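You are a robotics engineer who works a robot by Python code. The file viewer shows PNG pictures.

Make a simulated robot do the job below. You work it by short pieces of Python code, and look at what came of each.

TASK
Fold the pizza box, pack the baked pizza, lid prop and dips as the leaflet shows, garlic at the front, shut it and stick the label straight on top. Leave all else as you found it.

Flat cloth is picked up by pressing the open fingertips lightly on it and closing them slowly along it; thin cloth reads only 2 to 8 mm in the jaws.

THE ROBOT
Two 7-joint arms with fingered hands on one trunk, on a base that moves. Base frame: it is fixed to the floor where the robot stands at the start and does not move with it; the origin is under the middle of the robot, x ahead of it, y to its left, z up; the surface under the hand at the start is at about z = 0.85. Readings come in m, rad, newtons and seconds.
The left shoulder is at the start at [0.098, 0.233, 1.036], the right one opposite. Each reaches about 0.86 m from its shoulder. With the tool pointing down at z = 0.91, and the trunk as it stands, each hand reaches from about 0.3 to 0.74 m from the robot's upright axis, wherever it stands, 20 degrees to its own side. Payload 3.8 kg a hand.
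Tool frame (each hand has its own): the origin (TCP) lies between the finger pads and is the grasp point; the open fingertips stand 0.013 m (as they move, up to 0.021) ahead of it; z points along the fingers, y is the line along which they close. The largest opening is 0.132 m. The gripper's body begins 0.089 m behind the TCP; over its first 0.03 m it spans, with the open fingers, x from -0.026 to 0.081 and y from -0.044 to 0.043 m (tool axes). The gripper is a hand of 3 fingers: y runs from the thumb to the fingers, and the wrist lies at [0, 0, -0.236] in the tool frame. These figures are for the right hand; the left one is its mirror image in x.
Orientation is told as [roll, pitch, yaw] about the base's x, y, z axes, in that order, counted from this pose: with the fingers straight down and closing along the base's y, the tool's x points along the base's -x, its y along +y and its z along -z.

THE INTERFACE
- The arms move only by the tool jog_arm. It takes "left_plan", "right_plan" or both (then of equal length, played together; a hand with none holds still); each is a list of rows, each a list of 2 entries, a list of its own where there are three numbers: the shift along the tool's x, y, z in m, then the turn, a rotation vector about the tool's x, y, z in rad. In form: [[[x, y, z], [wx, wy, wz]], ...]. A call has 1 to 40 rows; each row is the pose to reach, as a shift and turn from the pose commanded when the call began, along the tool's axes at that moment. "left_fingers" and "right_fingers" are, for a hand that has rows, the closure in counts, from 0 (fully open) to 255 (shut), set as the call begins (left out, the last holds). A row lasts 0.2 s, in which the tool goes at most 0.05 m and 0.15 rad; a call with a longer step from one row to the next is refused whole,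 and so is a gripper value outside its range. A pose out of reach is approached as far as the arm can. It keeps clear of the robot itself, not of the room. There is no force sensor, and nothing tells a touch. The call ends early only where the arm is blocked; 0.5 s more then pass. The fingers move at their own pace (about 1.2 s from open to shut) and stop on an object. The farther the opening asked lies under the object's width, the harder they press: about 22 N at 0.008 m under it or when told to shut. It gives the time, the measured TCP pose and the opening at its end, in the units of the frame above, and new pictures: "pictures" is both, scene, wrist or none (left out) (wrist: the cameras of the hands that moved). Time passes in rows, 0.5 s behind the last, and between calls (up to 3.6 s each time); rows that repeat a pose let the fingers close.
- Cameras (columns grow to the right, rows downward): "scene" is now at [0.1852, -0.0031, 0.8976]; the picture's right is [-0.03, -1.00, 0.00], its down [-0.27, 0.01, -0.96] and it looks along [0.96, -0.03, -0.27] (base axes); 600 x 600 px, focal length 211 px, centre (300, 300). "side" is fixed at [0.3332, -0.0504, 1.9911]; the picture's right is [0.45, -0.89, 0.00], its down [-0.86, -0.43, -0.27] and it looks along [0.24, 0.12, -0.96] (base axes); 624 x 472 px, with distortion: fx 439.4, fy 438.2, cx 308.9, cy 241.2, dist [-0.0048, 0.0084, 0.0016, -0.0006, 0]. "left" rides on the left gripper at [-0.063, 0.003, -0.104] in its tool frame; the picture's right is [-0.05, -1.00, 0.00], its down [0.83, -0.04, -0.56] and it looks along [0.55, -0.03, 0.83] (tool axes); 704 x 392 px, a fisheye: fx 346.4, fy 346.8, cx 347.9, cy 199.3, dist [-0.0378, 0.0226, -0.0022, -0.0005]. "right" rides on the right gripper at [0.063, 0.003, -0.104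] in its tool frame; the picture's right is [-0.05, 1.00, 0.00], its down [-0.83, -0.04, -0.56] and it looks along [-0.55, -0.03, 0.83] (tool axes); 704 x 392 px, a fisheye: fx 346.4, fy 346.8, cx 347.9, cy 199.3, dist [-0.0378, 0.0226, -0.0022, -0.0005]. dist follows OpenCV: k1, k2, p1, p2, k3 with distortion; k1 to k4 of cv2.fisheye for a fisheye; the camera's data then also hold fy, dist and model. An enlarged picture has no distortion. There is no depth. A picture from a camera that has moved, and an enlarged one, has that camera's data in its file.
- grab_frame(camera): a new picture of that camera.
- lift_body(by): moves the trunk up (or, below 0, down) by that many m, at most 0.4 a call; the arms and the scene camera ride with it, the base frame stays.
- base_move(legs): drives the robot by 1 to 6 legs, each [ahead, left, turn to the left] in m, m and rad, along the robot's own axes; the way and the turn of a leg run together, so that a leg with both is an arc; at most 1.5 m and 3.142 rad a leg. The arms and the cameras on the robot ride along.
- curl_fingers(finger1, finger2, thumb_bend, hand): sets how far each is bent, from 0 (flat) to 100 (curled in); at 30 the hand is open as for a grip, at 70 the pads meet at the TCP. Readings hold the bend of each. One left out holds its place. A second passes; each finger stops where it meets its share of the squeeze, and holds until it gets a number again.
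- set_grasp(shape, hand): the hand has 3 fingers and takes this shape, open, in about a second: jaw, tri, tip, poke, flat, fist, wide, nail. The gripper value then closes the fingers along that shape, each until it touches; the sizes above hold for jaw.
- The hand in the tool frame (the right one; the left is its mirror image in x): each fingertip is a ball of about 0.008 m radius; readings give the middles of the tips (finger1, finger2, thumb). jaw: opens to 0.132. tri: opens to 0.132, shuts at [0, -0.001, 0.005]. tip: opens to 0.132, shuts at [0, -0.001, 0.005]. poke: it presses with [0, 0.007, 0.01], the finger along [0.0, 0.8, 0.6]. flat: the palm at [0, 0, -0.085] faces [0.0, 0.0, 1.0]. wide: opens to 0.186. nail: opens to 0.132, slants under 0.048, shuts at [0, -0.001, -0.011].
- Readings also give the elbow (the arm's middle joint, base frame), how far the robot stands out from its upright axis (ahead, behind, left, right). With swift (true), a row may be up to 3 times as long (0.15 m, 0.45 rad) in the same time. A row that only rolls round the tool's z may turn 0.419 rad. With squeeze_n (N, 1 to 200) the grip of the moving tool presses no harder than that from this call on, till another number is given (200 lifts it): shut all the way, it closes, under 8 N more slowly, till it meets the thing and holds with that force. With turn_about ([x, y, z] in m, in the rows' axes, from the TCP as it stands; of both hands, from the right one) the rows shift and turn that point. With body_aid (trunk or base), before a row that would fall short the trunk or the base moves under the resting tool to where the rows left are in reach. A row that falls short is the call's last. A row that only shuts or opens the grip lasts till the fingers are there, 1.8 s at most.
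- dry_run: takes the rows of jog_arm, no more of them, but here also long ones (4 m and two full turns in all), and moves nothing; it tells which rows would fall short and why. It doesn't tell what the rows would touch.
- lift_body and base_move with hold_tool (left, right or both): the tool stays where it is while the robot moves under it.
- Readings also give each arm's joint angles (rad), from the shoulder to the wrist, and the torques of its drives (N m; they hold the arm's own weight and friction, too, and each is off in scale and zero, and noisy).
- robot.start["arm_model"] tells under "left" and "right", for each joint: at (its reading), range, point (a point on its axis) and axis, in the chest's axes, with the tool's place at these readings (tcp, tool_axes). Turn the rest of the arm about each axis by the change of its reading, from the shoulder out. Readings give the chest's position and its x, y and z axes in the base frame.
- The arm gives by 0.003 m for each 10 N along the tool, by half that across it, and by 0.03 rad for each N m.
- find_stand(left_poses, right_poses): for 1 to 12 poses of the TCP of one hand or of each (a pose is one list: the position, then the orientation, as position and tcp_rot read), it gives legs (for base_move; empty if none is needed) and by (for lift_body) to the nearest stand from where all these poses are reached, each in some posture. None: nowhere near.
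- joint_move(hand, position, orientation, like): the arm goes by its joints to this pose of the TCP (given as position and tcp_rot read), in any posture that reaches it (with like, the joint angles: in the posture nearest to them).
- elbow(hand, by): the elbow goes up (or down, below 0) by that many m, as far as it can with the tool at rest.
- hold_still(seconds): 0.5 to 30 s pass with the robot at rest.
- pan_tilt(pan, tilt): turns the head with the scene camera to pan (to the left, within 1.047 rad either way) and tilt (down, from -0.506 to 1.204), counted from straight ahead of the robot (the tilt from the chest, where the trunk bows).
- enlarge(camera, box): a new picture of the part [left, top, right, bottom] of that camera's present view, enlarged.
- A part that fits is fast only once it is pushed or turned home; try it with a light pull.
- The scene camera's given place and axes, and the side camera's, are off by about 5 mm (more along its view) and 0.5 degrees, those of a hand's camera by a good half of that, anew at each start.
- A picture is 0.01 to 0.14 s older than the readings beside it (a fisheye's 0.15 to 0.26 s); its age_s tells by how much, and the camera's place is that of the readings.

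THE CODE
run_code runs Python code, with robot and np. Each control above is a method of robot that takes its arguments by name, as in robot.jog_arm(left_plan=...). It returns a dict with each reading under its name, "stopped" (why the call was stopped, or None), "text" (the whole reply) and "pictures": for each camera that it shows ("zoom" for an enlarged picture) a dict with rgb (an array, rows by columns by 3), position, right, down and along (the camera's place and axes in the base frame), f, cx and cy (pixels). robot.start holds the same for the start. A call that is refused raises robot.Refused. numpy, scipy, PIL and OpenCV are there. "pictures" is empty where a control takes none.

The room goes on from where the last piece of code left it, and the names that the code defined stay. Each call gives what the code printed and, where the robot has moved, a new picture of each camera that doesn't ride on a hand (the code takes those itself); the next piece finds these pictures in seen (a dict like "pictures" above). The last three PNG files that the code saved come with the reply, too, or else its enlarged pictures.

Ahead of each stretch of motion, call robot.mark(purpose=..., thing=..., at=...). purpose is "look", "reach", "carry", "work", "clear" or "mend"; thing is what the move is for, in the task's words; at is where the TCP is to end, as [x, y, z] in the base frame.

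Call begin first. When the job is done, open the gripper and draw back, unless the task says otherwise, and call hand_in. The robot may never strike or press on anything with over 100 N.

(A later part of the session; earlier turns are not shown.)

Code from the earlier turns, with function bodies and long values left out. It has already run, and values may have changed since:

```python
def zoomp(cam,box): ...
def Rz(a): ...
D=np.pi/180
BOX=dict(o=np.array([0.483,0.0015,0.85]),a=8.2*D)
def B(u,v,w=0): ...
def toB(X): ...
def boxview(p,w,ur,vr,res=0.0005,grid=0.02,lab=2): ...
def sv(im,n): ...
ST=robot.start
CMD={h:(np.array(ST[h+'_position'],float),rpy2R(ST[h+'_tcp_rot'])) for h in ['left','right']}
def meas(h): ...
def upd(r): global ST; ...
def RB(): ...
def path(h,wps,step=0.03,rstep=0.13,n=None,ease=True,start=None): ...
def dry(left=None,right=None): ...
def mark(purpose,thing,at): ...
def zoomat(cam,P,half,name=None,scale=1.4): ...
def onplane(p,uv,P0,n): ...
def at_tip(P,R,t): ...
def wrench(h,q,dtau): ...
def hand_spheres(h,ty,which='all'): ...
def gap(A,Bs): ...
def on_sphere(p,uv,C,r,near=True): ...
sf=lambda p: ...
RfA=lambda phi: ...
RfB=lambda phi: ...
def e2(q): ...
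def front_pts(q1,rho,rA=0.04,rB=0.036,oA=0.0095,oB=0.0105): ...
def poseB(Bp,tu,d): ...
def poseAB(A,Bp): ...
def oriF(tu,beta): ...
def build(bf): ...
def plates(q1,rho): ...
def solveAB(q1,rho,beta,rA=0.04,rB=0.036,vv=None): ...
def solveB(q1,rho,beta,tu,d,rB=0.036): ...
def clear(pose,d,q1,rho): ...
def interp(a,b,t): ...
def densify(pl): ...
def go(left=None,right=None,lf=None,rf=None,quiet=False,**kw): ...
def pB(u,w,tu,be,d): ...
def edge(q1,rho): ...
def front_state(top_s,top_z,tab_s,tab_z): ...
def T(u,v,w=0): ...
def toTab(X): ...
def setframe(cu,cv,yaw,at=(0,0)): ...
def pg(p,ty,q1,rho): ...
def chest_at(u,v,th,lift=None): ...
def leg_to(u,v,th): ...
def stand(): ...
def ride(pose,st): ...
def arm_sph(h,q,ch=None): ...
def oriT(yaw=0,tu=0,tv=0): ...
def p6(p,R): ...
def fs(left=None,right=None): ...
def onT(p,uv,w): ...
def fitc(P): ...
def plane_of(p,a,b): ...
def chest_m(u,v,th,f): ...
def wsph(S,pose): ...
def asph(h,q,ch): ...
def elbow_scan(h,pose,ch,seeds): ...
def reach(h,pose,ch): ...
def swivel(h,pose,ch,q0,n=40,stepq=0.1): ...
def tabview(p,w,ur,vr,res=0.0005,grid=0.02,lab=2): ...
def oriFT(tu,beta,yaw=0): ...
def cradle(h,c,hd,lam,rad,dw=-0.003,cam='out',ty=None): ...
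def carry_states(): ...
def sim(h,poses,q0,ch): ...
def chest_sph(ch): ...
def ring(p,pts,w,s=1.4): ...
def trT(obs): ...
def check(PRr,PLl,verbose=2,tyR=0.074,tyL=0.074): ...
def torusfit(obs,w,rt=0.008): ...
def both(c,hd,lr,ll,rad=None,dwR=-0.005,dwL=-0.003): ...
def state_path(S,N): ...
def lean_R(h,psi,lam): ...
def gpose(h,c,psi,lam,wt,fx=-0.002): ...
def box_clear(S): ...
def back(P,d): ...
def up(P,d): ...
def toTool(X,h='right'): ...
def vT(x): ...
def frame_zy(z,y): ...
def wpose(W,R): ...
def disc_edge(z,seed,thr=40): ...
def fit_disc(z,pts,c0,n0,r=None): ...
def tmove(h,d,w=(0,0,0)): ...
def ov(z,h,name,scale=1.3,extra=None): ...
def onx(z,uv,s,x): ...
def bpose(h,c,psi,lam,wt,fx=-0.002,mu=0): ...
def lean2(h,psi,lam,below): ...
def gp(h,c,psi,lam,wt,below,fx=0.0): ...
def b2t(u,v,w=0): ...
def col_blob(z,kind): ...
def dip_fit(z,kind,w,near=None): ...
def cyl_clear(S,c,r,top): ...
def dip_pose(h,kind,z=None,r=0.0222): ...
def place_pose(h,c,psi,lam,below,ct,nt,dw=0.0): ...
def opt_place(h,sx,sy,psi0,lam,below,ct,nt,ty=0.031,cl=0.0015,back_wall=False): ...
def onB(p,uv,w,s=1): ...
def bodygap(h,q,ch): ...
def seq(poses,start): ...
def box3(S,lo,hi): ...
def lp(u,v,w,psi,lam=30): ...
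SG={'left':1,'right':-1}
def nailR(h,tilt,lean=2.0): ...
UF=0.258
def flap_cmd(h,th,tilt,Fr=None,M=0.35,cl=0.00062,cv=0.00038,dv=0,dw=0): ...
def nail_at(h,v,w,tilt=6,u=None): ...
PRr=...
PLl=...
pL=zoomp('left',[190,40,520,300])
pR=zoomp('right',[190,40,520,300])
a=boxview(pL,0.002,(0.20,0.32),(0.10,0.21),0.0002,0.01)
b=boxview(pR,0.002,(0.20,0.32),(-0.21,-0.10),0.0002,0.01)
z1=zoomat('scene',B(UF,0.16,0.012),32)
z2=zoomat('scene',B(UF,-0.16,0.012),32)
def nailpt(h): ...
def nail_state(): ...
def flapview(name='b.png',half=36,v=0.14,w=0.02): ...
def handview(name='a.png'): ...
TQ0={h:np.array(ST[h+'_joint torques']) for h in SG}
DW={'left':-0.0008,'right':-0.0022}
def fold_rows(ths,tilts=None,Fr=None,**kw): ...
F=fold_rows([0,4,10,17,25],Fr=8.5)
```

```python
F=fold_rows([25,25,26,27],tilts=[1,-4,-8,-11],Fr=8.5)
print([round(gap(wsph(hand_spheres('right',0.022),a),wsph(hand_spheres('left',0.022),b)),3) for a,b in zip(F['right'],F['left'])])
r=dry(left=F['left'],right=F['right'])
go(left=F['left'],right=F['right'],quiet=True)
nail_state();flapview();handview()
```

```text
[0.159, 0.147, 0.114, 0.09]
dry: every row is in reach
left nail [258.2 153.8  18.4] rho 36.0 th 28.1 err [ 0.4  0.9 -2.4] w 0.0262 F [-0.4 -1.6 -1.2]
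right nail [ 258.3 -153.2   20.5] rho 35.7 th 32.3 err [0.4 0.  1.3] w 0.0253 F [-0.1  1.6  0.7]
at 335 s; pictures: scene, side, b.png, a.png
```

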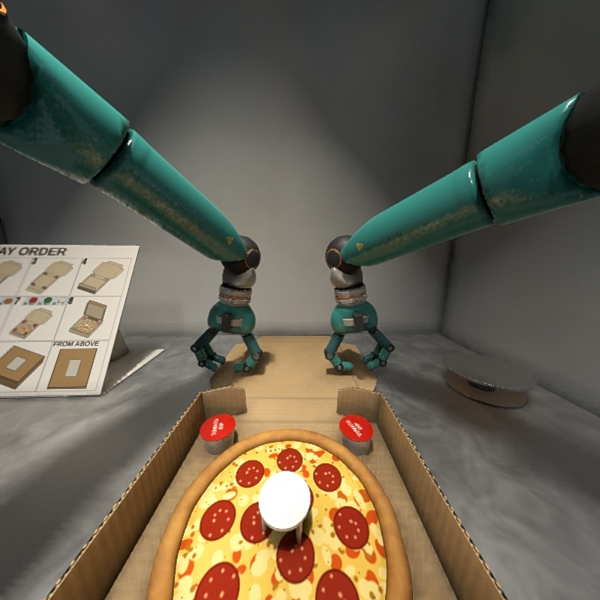

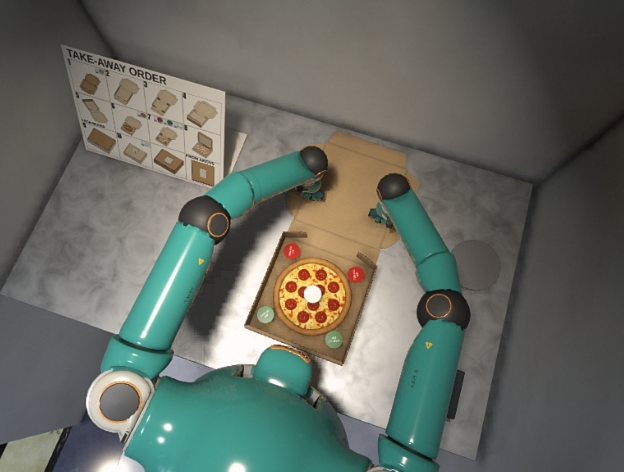

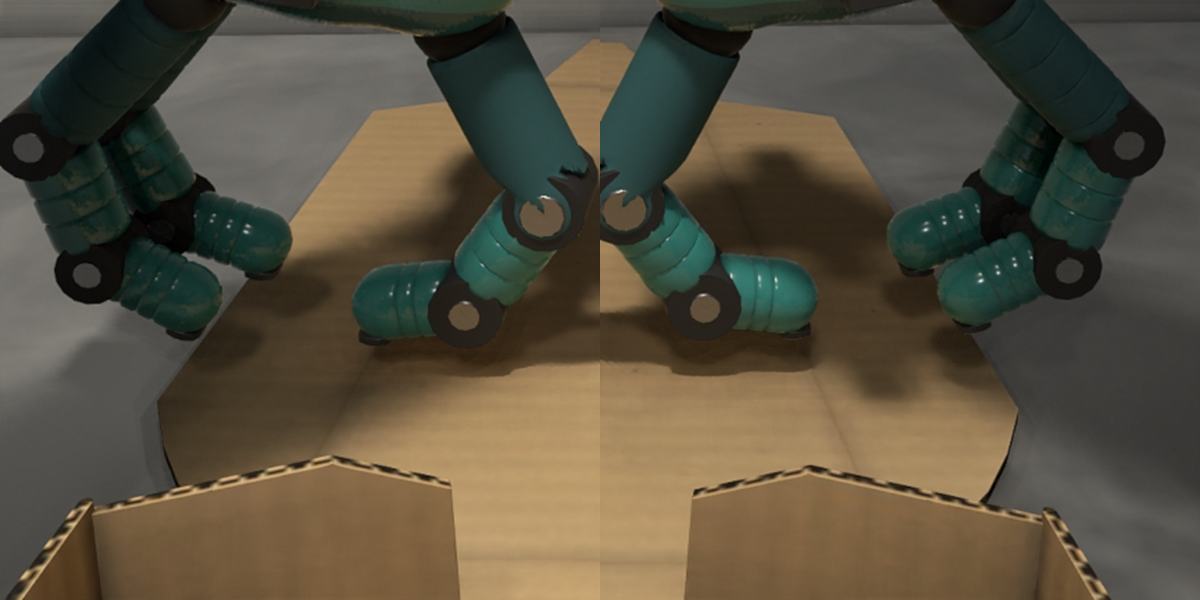

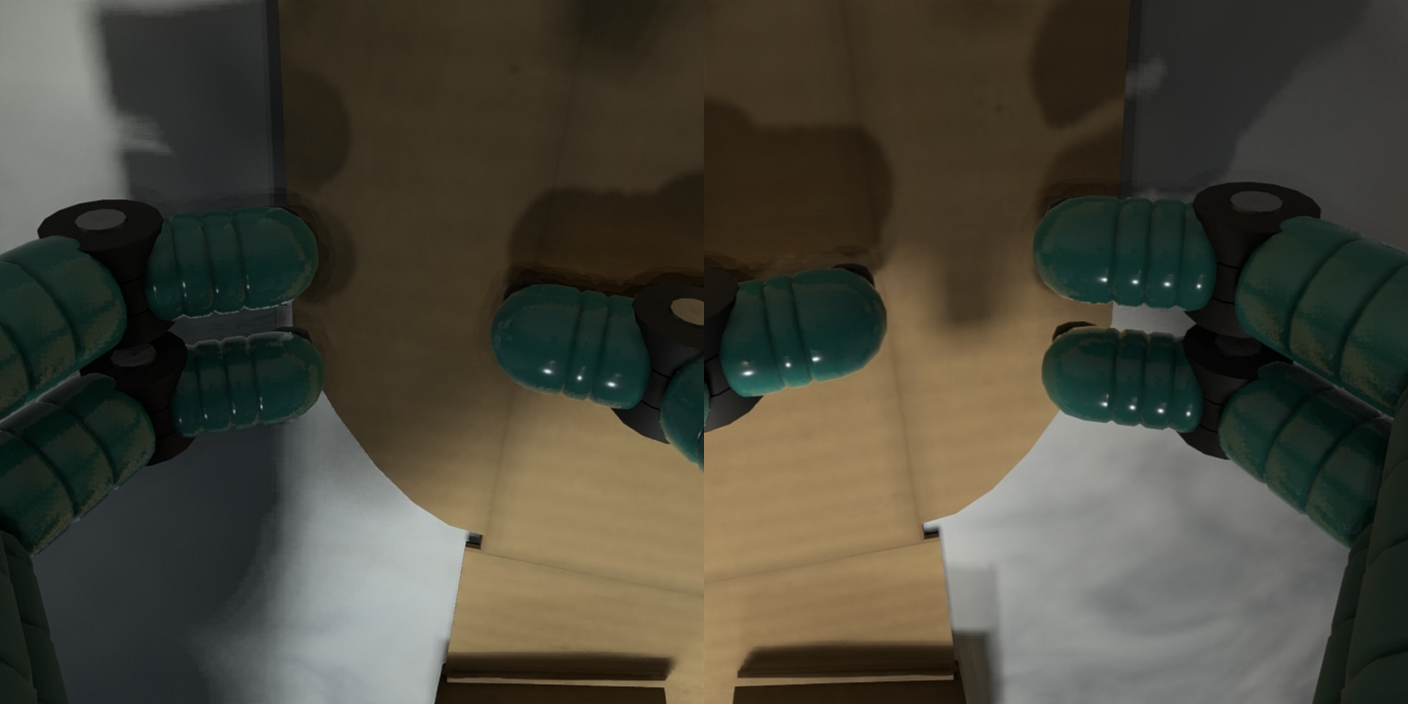

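```python
pL=zoomp('left',[150,20,520,320]);pR=zoomp('right',[190,20,560,320])
a=boxview(pL,0.002,(0.17,0.32),(0.10,0.19),0.0002,0.01);b=boxview(pR,0.002,(0.17,0.32),(-0.19,-0.10),0.0002,0.01)
sv(np.hstack([a,b]),'a.png')
Z1=zoomat('side',T(0.15,0.0,0.0),150)
sv(boxview(Z1,0.002,(-0.16,0.52),(-0.2,0.2),0.0007,0.01),'b.png')
```

```text
at 335 s; pictures: a.png, b.png
```

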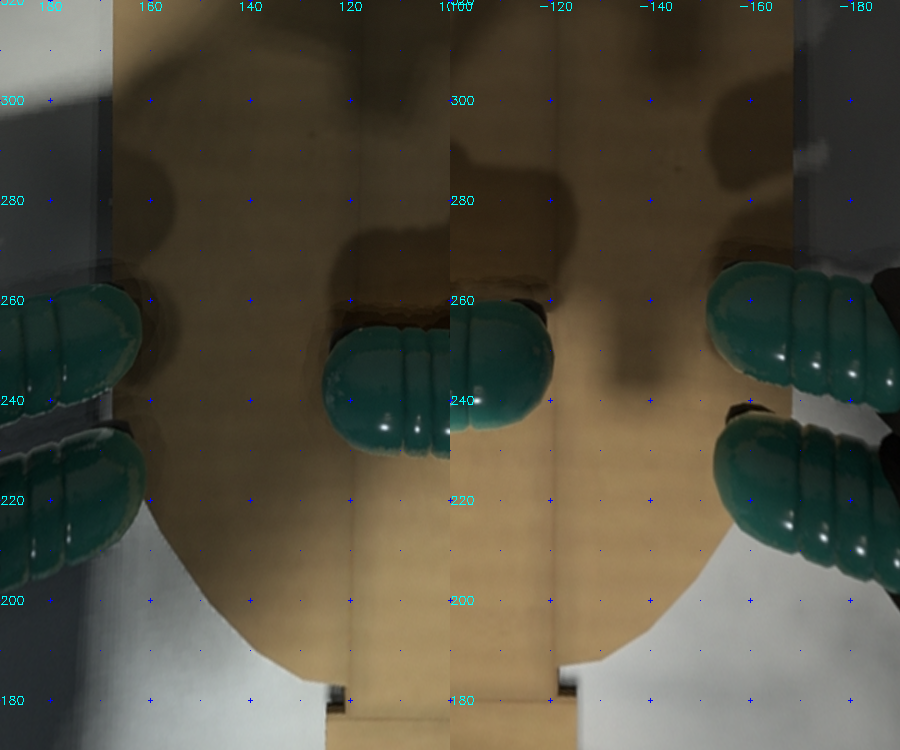

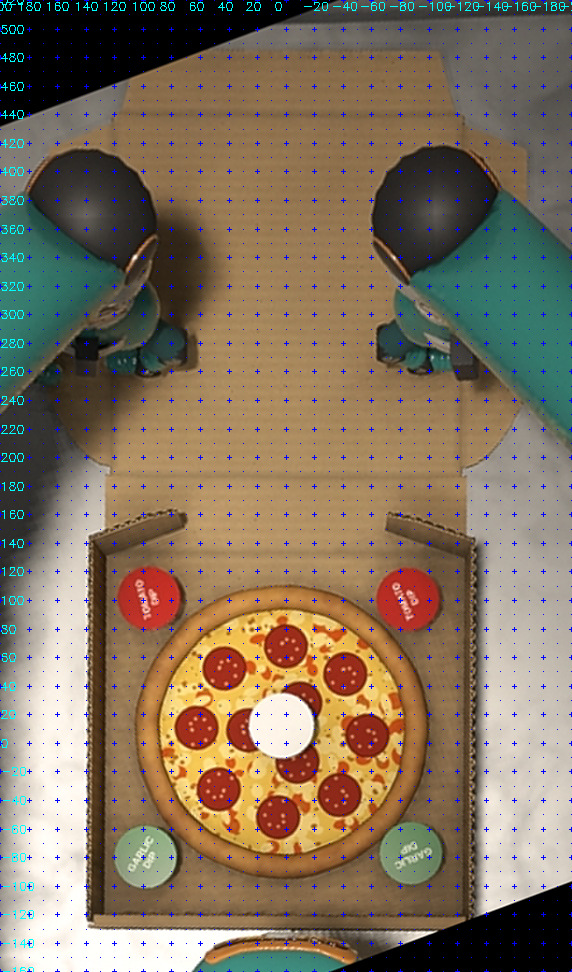

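```python
mark('mend','pizza box lid side flaps',nail_at('right',0.16,0.0)[0])
DW={'left':-0.0008,'right':-0.0022}
rows={h:path(h,[nail_at(h,0.171,0.016,-1),nail_at(h,0.174,0.007,4.5),nail_at(h,0.172,DW[h],5)],step=0.012,rstep=0.1,n=7)+[nail_at(h,v,DW[h],5) for v in (0.167,0.1625,0.159)] for h in SG}
go(left=rows['left'],right=rows['right'],quiet=True)
nail_state()
mark('work','pizza box lid side flaps',flap_cmd('right',135,14)[0])
DW={'left':0.001,'right':-0.0008}
rows={h:[nail_at(h,v,w+DW[h],t) for v,w,t in [(0.159,0.003,2),(0.1585,0.0065,-1.5),(0.158,0.009,-3.5)]] for h in SG}
go(left=rows['left'],right=rows['right'],quiet=True)
nail_state();flapview();handview()
```

```text
left nail [260.2 166.8  -0.4] rho 44.8 th -2.4 err [1.9 4.4 0.8] w 0.0309 F [-1.6  8.2  6.2]
right nail [ 258.4 -168.5   -1.1] rho 45.6 th -3.3 err [ 0.7 -5.3  2.6] w 0.0321 F [-0.2 -9.4  4.3]
left nail [258.2 168.3   6.7] rho 46.6 th 6.4 err [ 0.4  7.1 -1.5] w 0.03 F [-2.   9.8 -0.7]
right nail [ 260.2 -165.9    7.9] rho 43.4 th 8.5 err [ 2.5 -5.9  0.9] w 0.0299 F [  0.5 -10.8  -0.6]
at 339 s; pictures: scene, side, b.png, a.png
```

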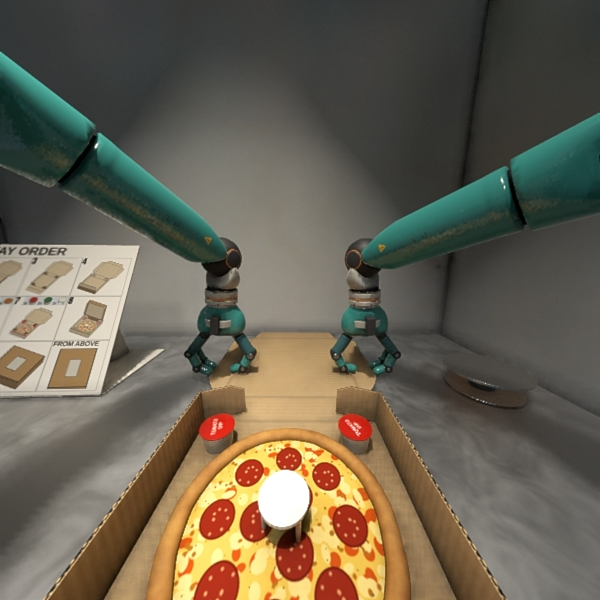

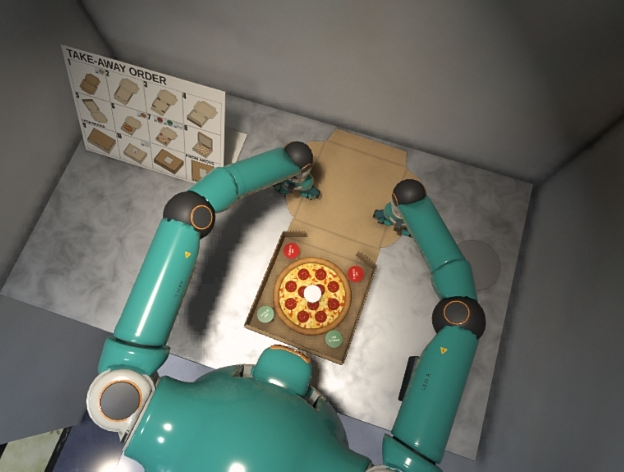

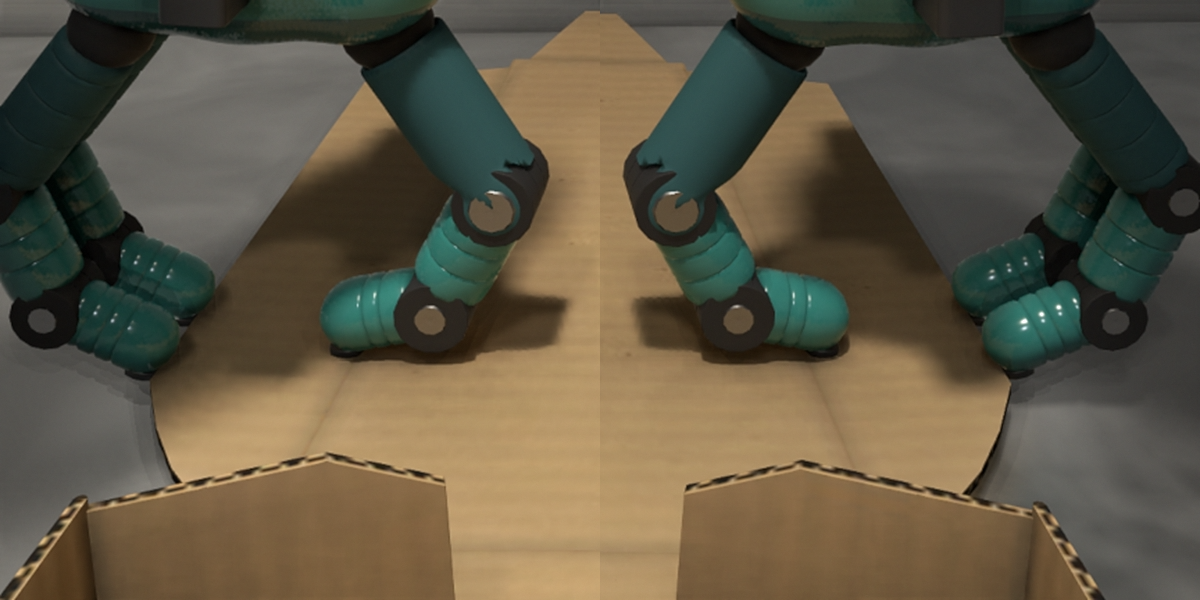

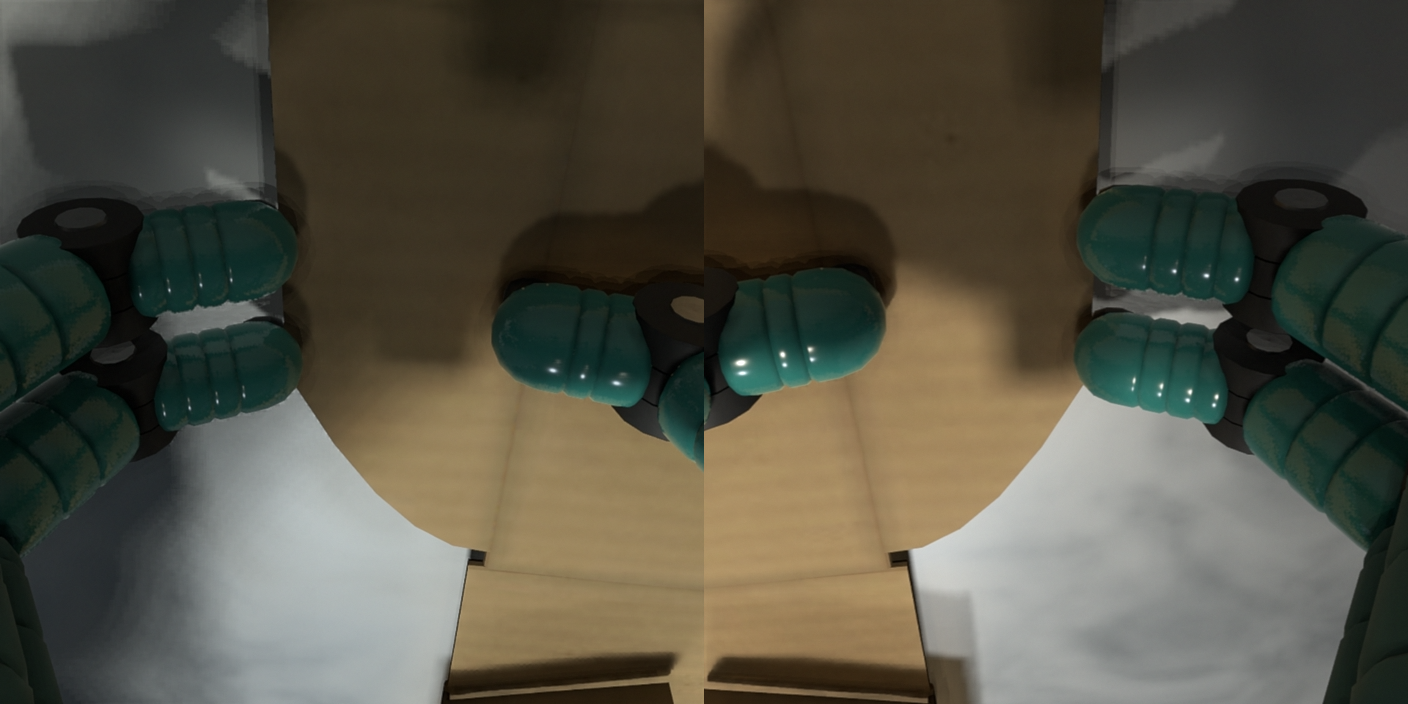

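```python
def lid_lift():
    z=zoomat('scene',B(0.48,0,0.0),40)
    col=z['rgb'][:,250:350].astype(float).mean(1);d=col[:,0]-col[:,2]
    y=np.argmax(d>22);X=toB(onplane(z,(300,y),B(0.48,0,0),RB()[:,0]));return X[2]
print('far edge',lid_lift())
rows={h:[nail_at(h,v,w+DW[h],t) for v,w,t in [(0.155,0.010,-4),(0.153,0.012,-6),(0.152,0.0135,-7)]] for h in SG}
go(left=rows['left'],right=rows['right'],quiet=True)
nail_state();flapview();handview();print('far edge',lid_lift(),ST['left_fingertips'],ST['right_fingertips'])
```

```text
far edge 0.013986343572141124
left nail [259.2 169.9   9.1] rho 48.5 th 9.0 err [ 1.1 11.2 -3.4] w 0.0318 F [-1.5 16.2 -1. ]
right nail [ 261.5 -163.9   14.1] rho 42.7 th 17.1 err [ 3.5 -9.7  1.5] w 0.0299 F [  1.5 -16.5  -0.9]
far edge 0.018684647922670772 [[-0.0125, 0.0282, -0.0094], [0.012, 0.0287, -0.0073], [0.0, -0.0177, -0.0137]] [[0.012, 0.0247, -0.0113], [-0.0117, 0.0235, -0.0102], [0.0002, -0.0232, -0.0124]]
at 340 s; pictures: scene, side, b.png, a.png
```

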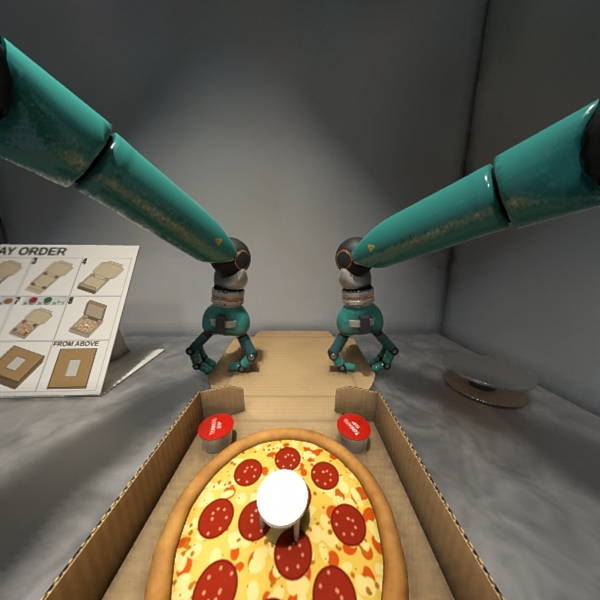

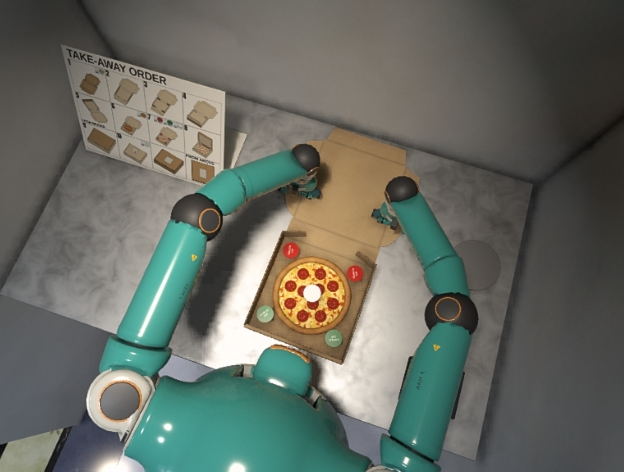

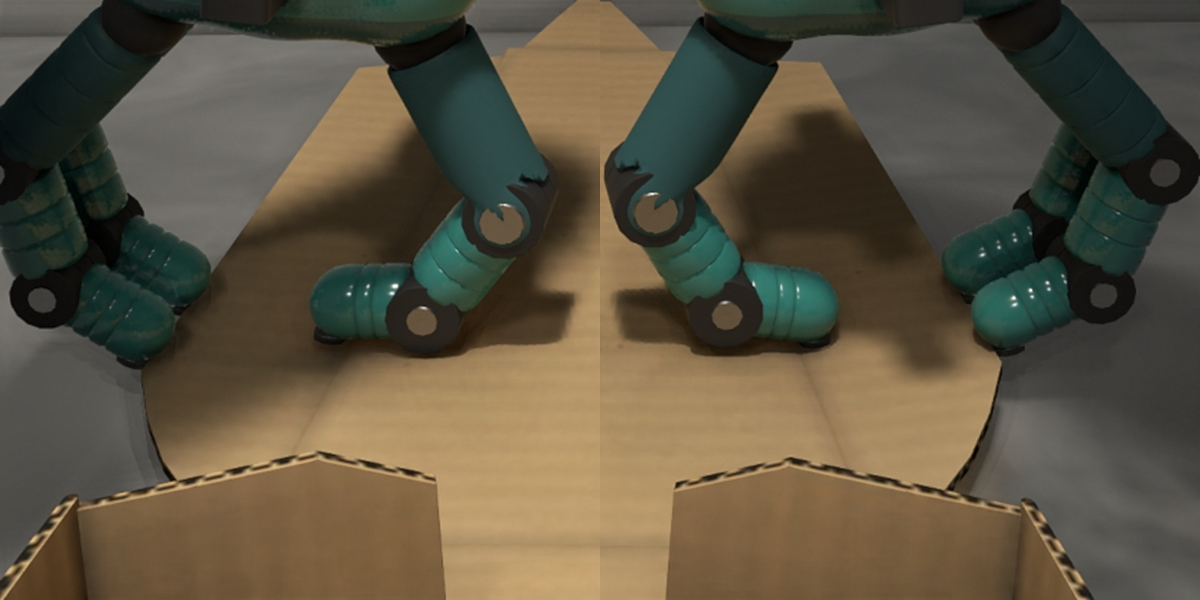

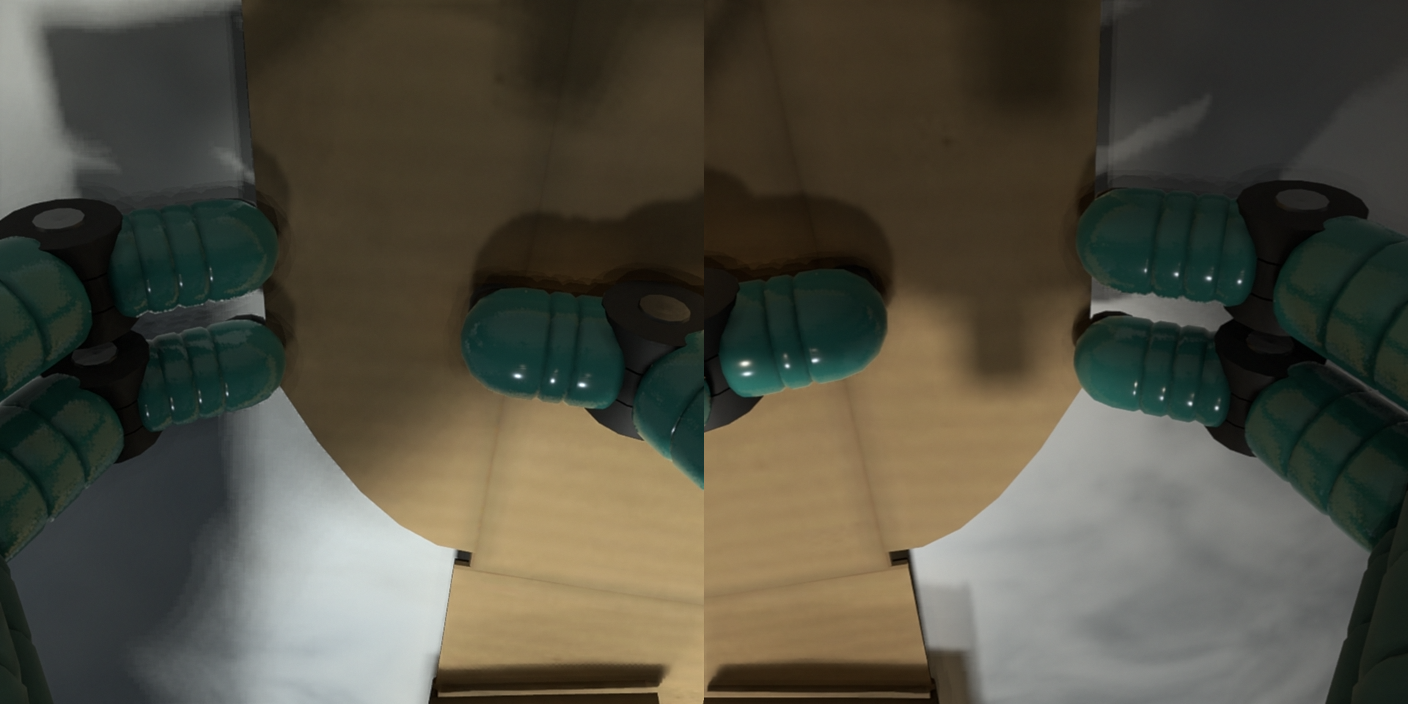

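```python
z1=zoomat('scene',B(0.42,0.135,0.015),14);z2=zoomat('scene',B(0.42,-0.135,0.015),14)
sv(np.hstack([z1['rgb'],z2['rgb']]),'a.png')
z3=zoomat('scene',B(0.25,0.15,0.012),14);z4=zoomat('scene',B(0.25,-0.15,0.012),14)
sv(np.hstack([z3['rgb'],z4['rgb']]),'b.png')
print(ST['left_joint torques'],ST['right_joint torques'],ST['left_bend'],ST['right_bend'])
```

```text
[24.54, -2.88, 8.27, 1.69, 2.32, -2.56, -0.25] [21.59, -4.79, 10.23, 2.4, 3.12, -2.25, 0.05] [61.0, 61.0, 55.0] [65.0, 65.0, 51.0]
at 340 s; pictures: a.png, b.png
```

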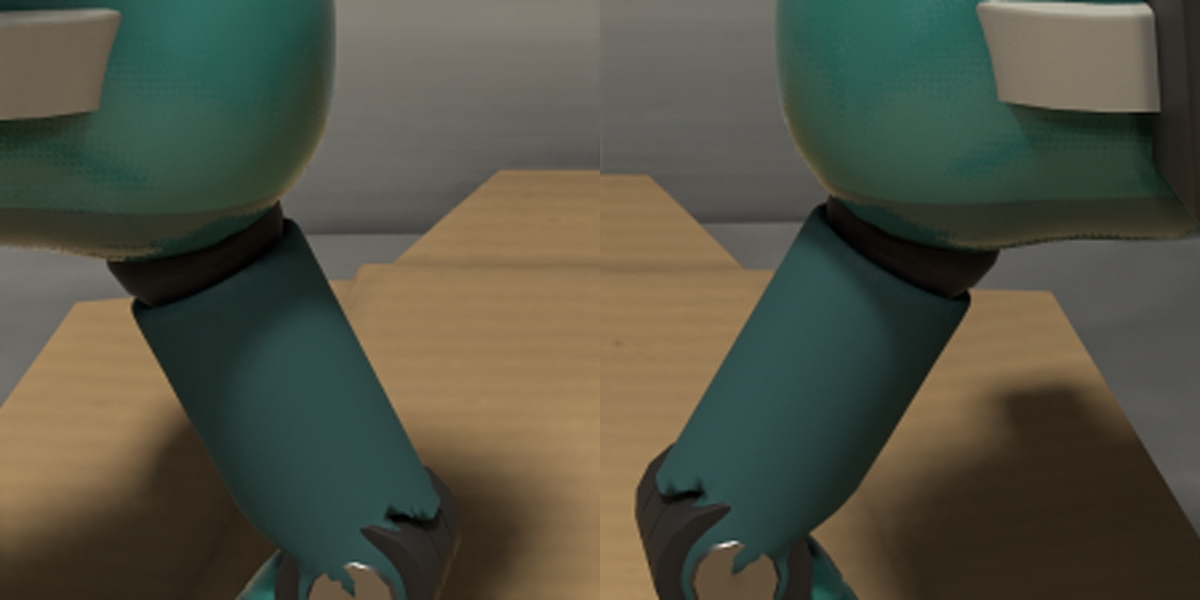

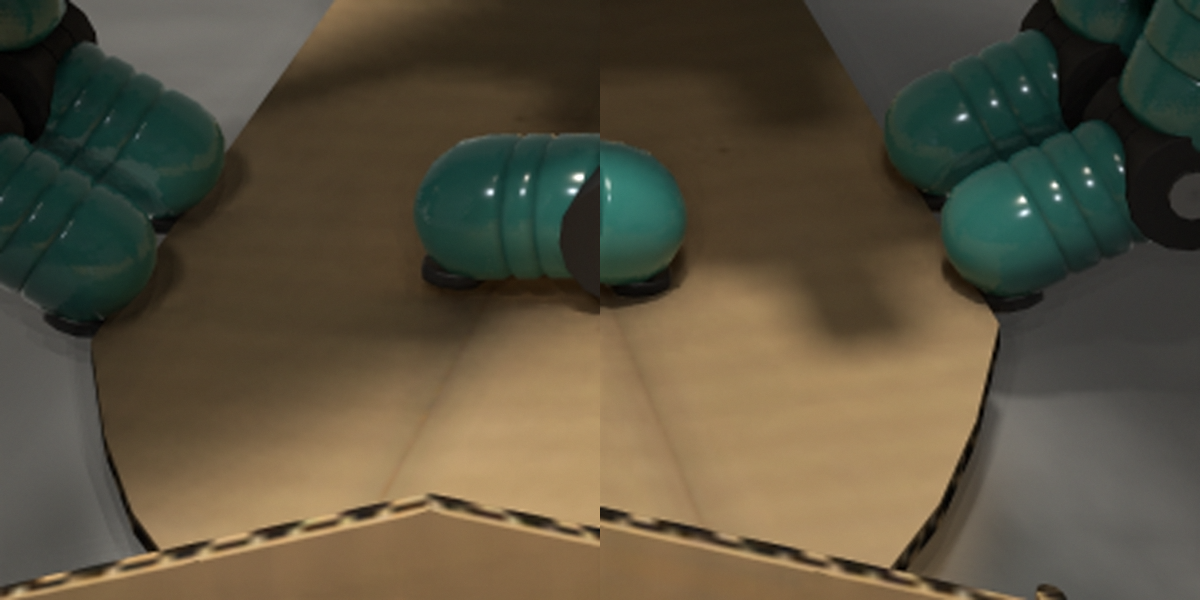

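```python
def onU(z,uv,u): return toB(onplane(z,uv,B(u,0,0),RB()[:,0]))
a=onU(z1,(77,303),0.413);b=onU(z1,(362,265),0.437);c=onU(z1,(500,170),0.482);print(a,b,c)
a2=onU(z2,(452,291),0.413);b2=onU(z2,(150,270),0.437);c2=onU(z2,(50,175),0.482);print(a2,b2,c2)
sl=(c[2]-b[2])/0.045;print('slope',sl)
print('thL',np.arcsin((a[2]-(b[2]-0.024*0.047))/0.0447)/D,'thR',np.arcsin((a2[2]-(b2[2]-0.024*0.047))/0.0447)/D)
print(onU(z3,(93,340),0.239),onU(z4,(398,322),0.239))
```

```text
[0.413      0.17366602 0.01879775] [0.437      0.12976526 0.01636041] [0.482      0.11305686 0.0181803 ]
[ 0.413      -0.15736054  0.02091861] [ 0.437      -0.10911907  0.01534746] [ 0.482      -0.09698592  0.01711419]
slope 0.040441926823837133
thL 4.574857596225357 thR 8.619336297448275
[0.239      0.17184672 0.0133265 ] [ 0.239      -0.15674056  0.01565356]
at 340 s; pictures: none, as the robot has not moved
```

```python
def flap_angles():
    out=[]
    for h in SG:
        out.append(zoomat('scene',B(0.30,SG[h]*0.14,0.02),40)['rgb'])
    sv(np.hstack(out),'b.png')
rows={'left':[nail_at('left',*x) for x in [(0.152,0.0175,-9),(0.151,0.021,-12),(0.150,0.0245,-15)]],
      'right':[nail_at('right',*x) for x in [(0.152,0.0145,-9.5),(0.151,0.0165,-12),(0.150,0.0185,-14.5)]]}
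print([round(gap(wsph(hand_spheres('right',0.022),a),wsph(hand_spheres('left',0.022),b)),3) for a,b in zip(rows['right'],rows['left'])])
r=dry(left=rows['left'],right=rows['right'])
go(left=rows['left'],right=rows['right'],quiet=True)
nail_state();flapview();handview();print('far edge',lid_lift(),ST['left_fingertips'],ST['right_fingertips'])
```

```text
[0.093, 0.07, 0.046]
dry: every row is in reach
left nail [257.9 148.7  22.4] rho 33.9 th 38.1 err [ 0.   1.7 -2.2] w 0.0266 F [-0.2 -1.8 -1.4]
right nail [ 259.8 -145.3   20.9] rho 29.6 th 41.1 err [2.  0.6 2.6] w 0.0224 F [-0.2  1.9  0.1]
far edge 0.003950701030269177 [[-0.0118, 0.0187, -0.0118], [0.012, 0.0196, -0.0128], [0.0002, -0.0226, -0.012]] [[0.0117, 0.0179, -0.0119], [-0.012, 0.0181, -0.0124], [0.0, -0.0239, -0.0106]]
at 341 s; pictures: scene, side, b.png, a.png
```

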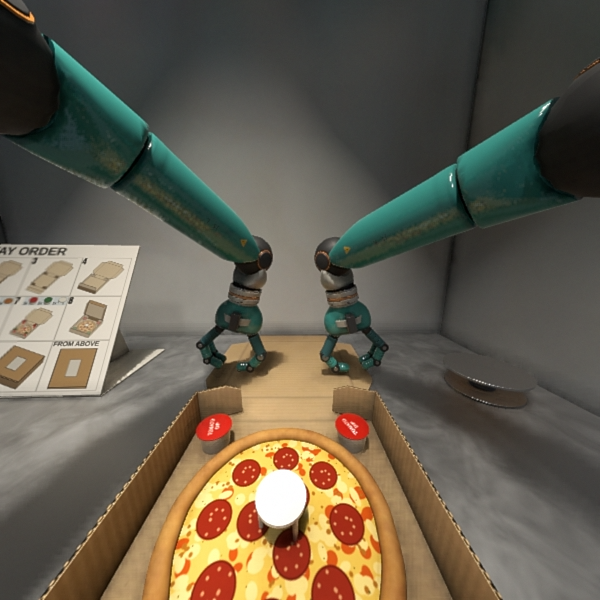

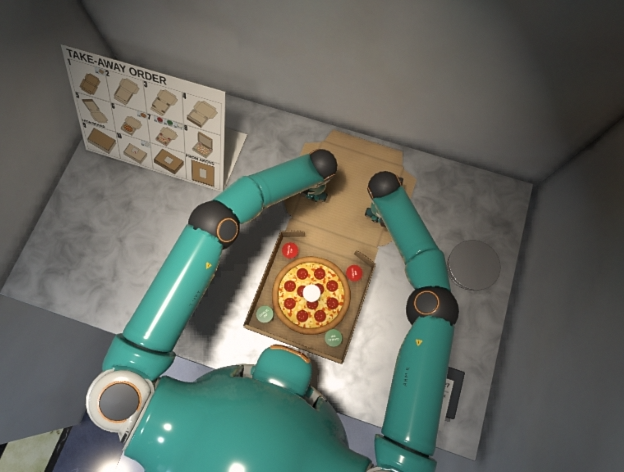

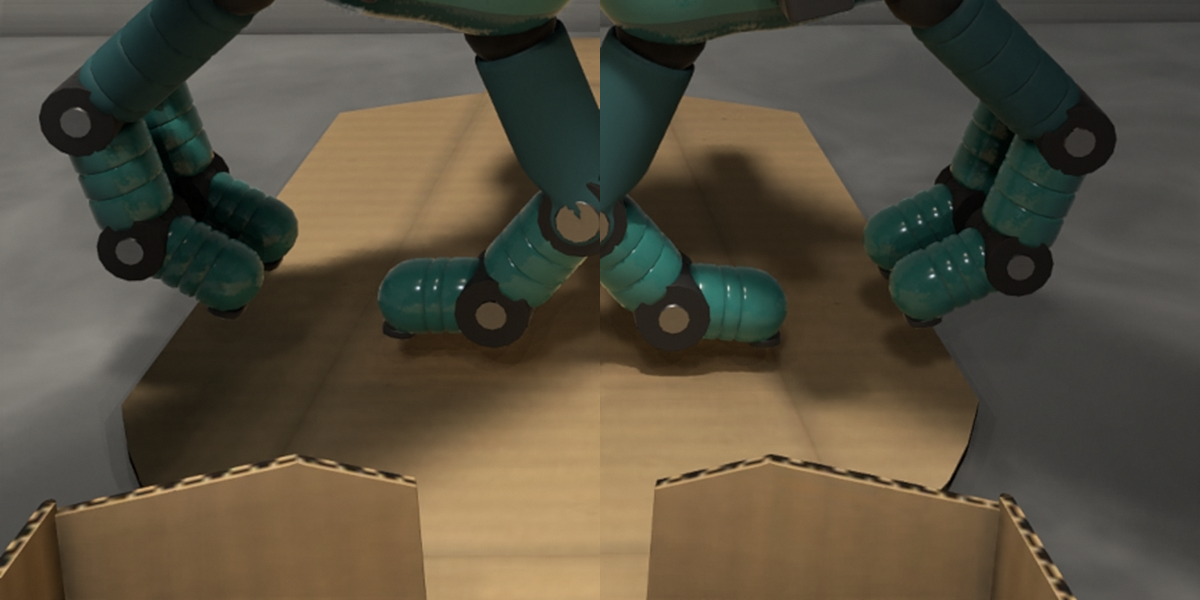

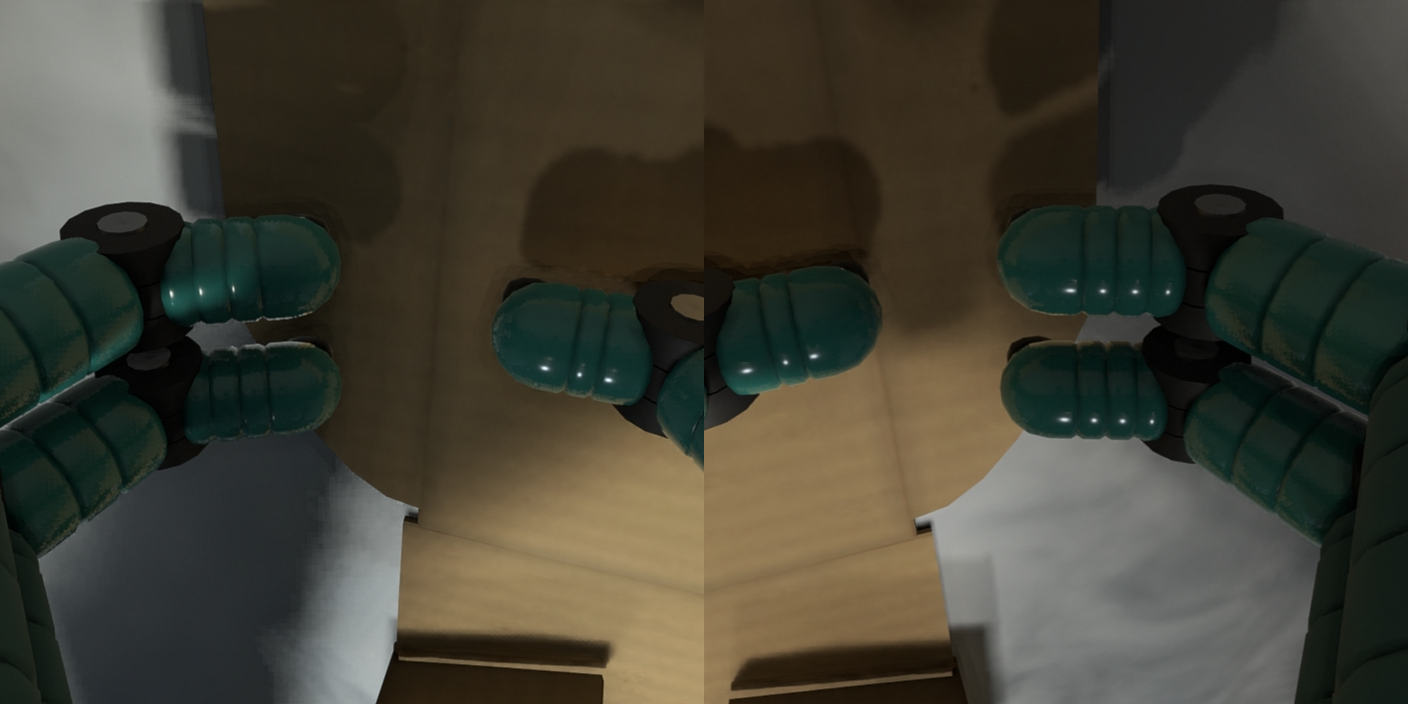

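```python
Z1=zoomat('side',T(0.15,0.0,0.0),150)
sv(boxview(Z1,0.002,(-0.16,0.52),(-0.2,0.2),0.0006,0.01),'b.png')
pL=zoomp('left',[150,20,520,320]);pR=zoomp('right',[190,20,560,320])
a=boxview(pL,0.002,(0.17,0.32),(0.10,0.19),0.0002,0.01);b=boxview(pR,0.002,(0.17,0.32),(-0.19,-0.10),0.0002,0.01)
sv(np.hstack([a,b]),'a.png')
```

```text
at 341 s; pictures: b.png, a.png
```

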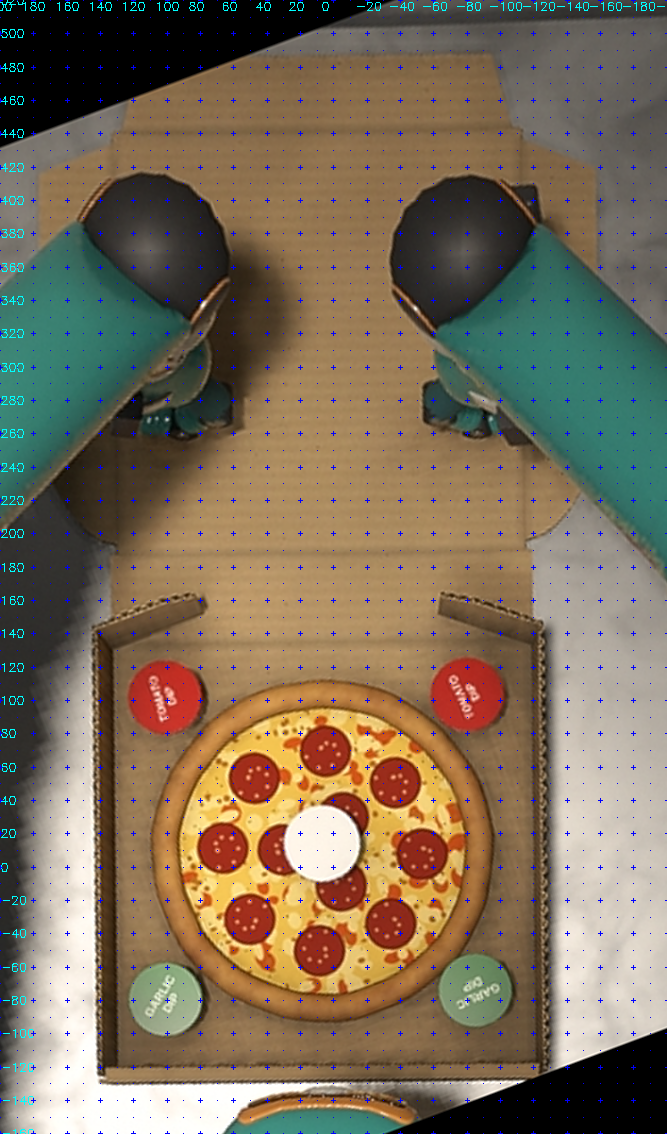

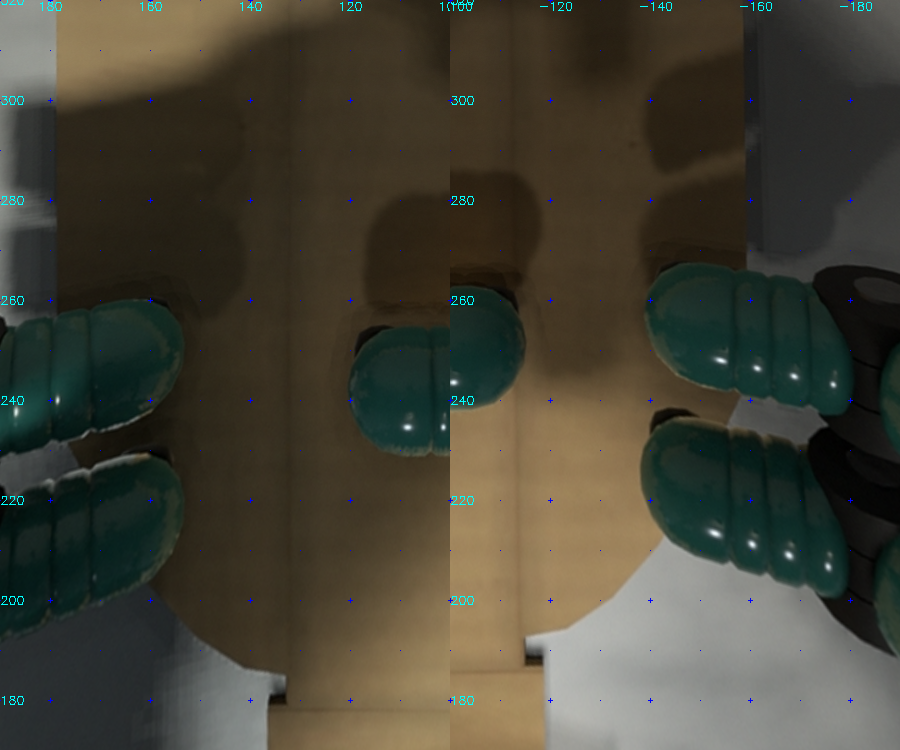

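```python
o=toTab(B(0.003,0.0062));setframe(o[0],o[1],-1.35);print(o)
UF=0.264
def tipYZ(c):
    op=0.132*(1-c/255);return op/2+0.008,np.interp(op,[0.035,0.048,0.0545,0.0596,0.0648,0.072],[-0.0115,-0.0112,-0.0072,-0.0035,0.0,0.005])
def ball_at(h,v,w,tilt,c,lean=1.0):
    y,z=tipYZ(c);return at_tip(B(UF,SG[h]*v,w),nailR(h,tilt,lean),[0,y,z])
def ballpt(h):
    p,R=meas(h);f=np.array(ST[h+'_fingertips'][:2]).mean(0);return toB(p+R@f)
def ball_state():
    for h in ('left','right'):
        x=ballpt(h);p,R=meas(h);t=toB(p+R@np.array(ST[h+'_fingertips'][2]))
        print(h,'ball',(x*1000).round(1),'thumb',(t*1000).round(1),'err',(Rz(-BOX['a'])@(meas(h)[0]-CMD[h][0])*1000).round(1),'w',ST[h+'_gripper_width'],'F',wrench(h,ST[h+'_joint angles'],np.array(ST[h+'_joint torques'])-TQ0[h]),np.array(ST[h+'_fingertips'][:2]).mean(0).round(4))
DW={'left':0.0005,'right':-0.0018}
mark('mend','pizza box lid side flaps',ball_at('right',0.174,0.0075,5,112)[0])
rows={h:path(h,[up(CMD[h],0.012),ball_at(h,0.181,0.028,0,112),ball_at(h,0.181,0.014,5,112),ball_at(h,0.179,0.0085+DW[h],5,112)],n=9) for h in SG}
print([round(gap(wsph(hand_spheres('right',0.045),a),wsph(hand_spheres('left',0.045),b)),3) for a,b in zip(rows['right'],rows['left'])])
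go(left=rows['left'][:2],right=rows['right'][:2],quiet=True)
go(left=rows['left'][2:],right=rows['right'][2:],lf=112,rf=112,quiet=True)
ball_state();flapview(half=24,v=0.155,w=0.012);handview()
```

```text
[0.00890923 0.02179433 0.        ]
[0.046, 0.06, 0.083, 0.11, 0.122, 0.129, 0.134, 0.139, 0.136]
left ball [263.7 181.   10.2] thumb [263.8  89.6  18.4] err [-0.   1.5  0.9] w 0.0744 F [-0.5  0.9  2.9] [0.0001 0.0456 0.0048]
right ball [ 264.8 -178.9    8.3] thumb [265.7 -88.2  16.1] err [ 1.1 -0.1  1.4] w 0.0716 F [-0.1 -0.5  2.7] [-0.0001  0.0448  0.005 ]
at 344 s; pictures: scene, side, b.png, a.png
```

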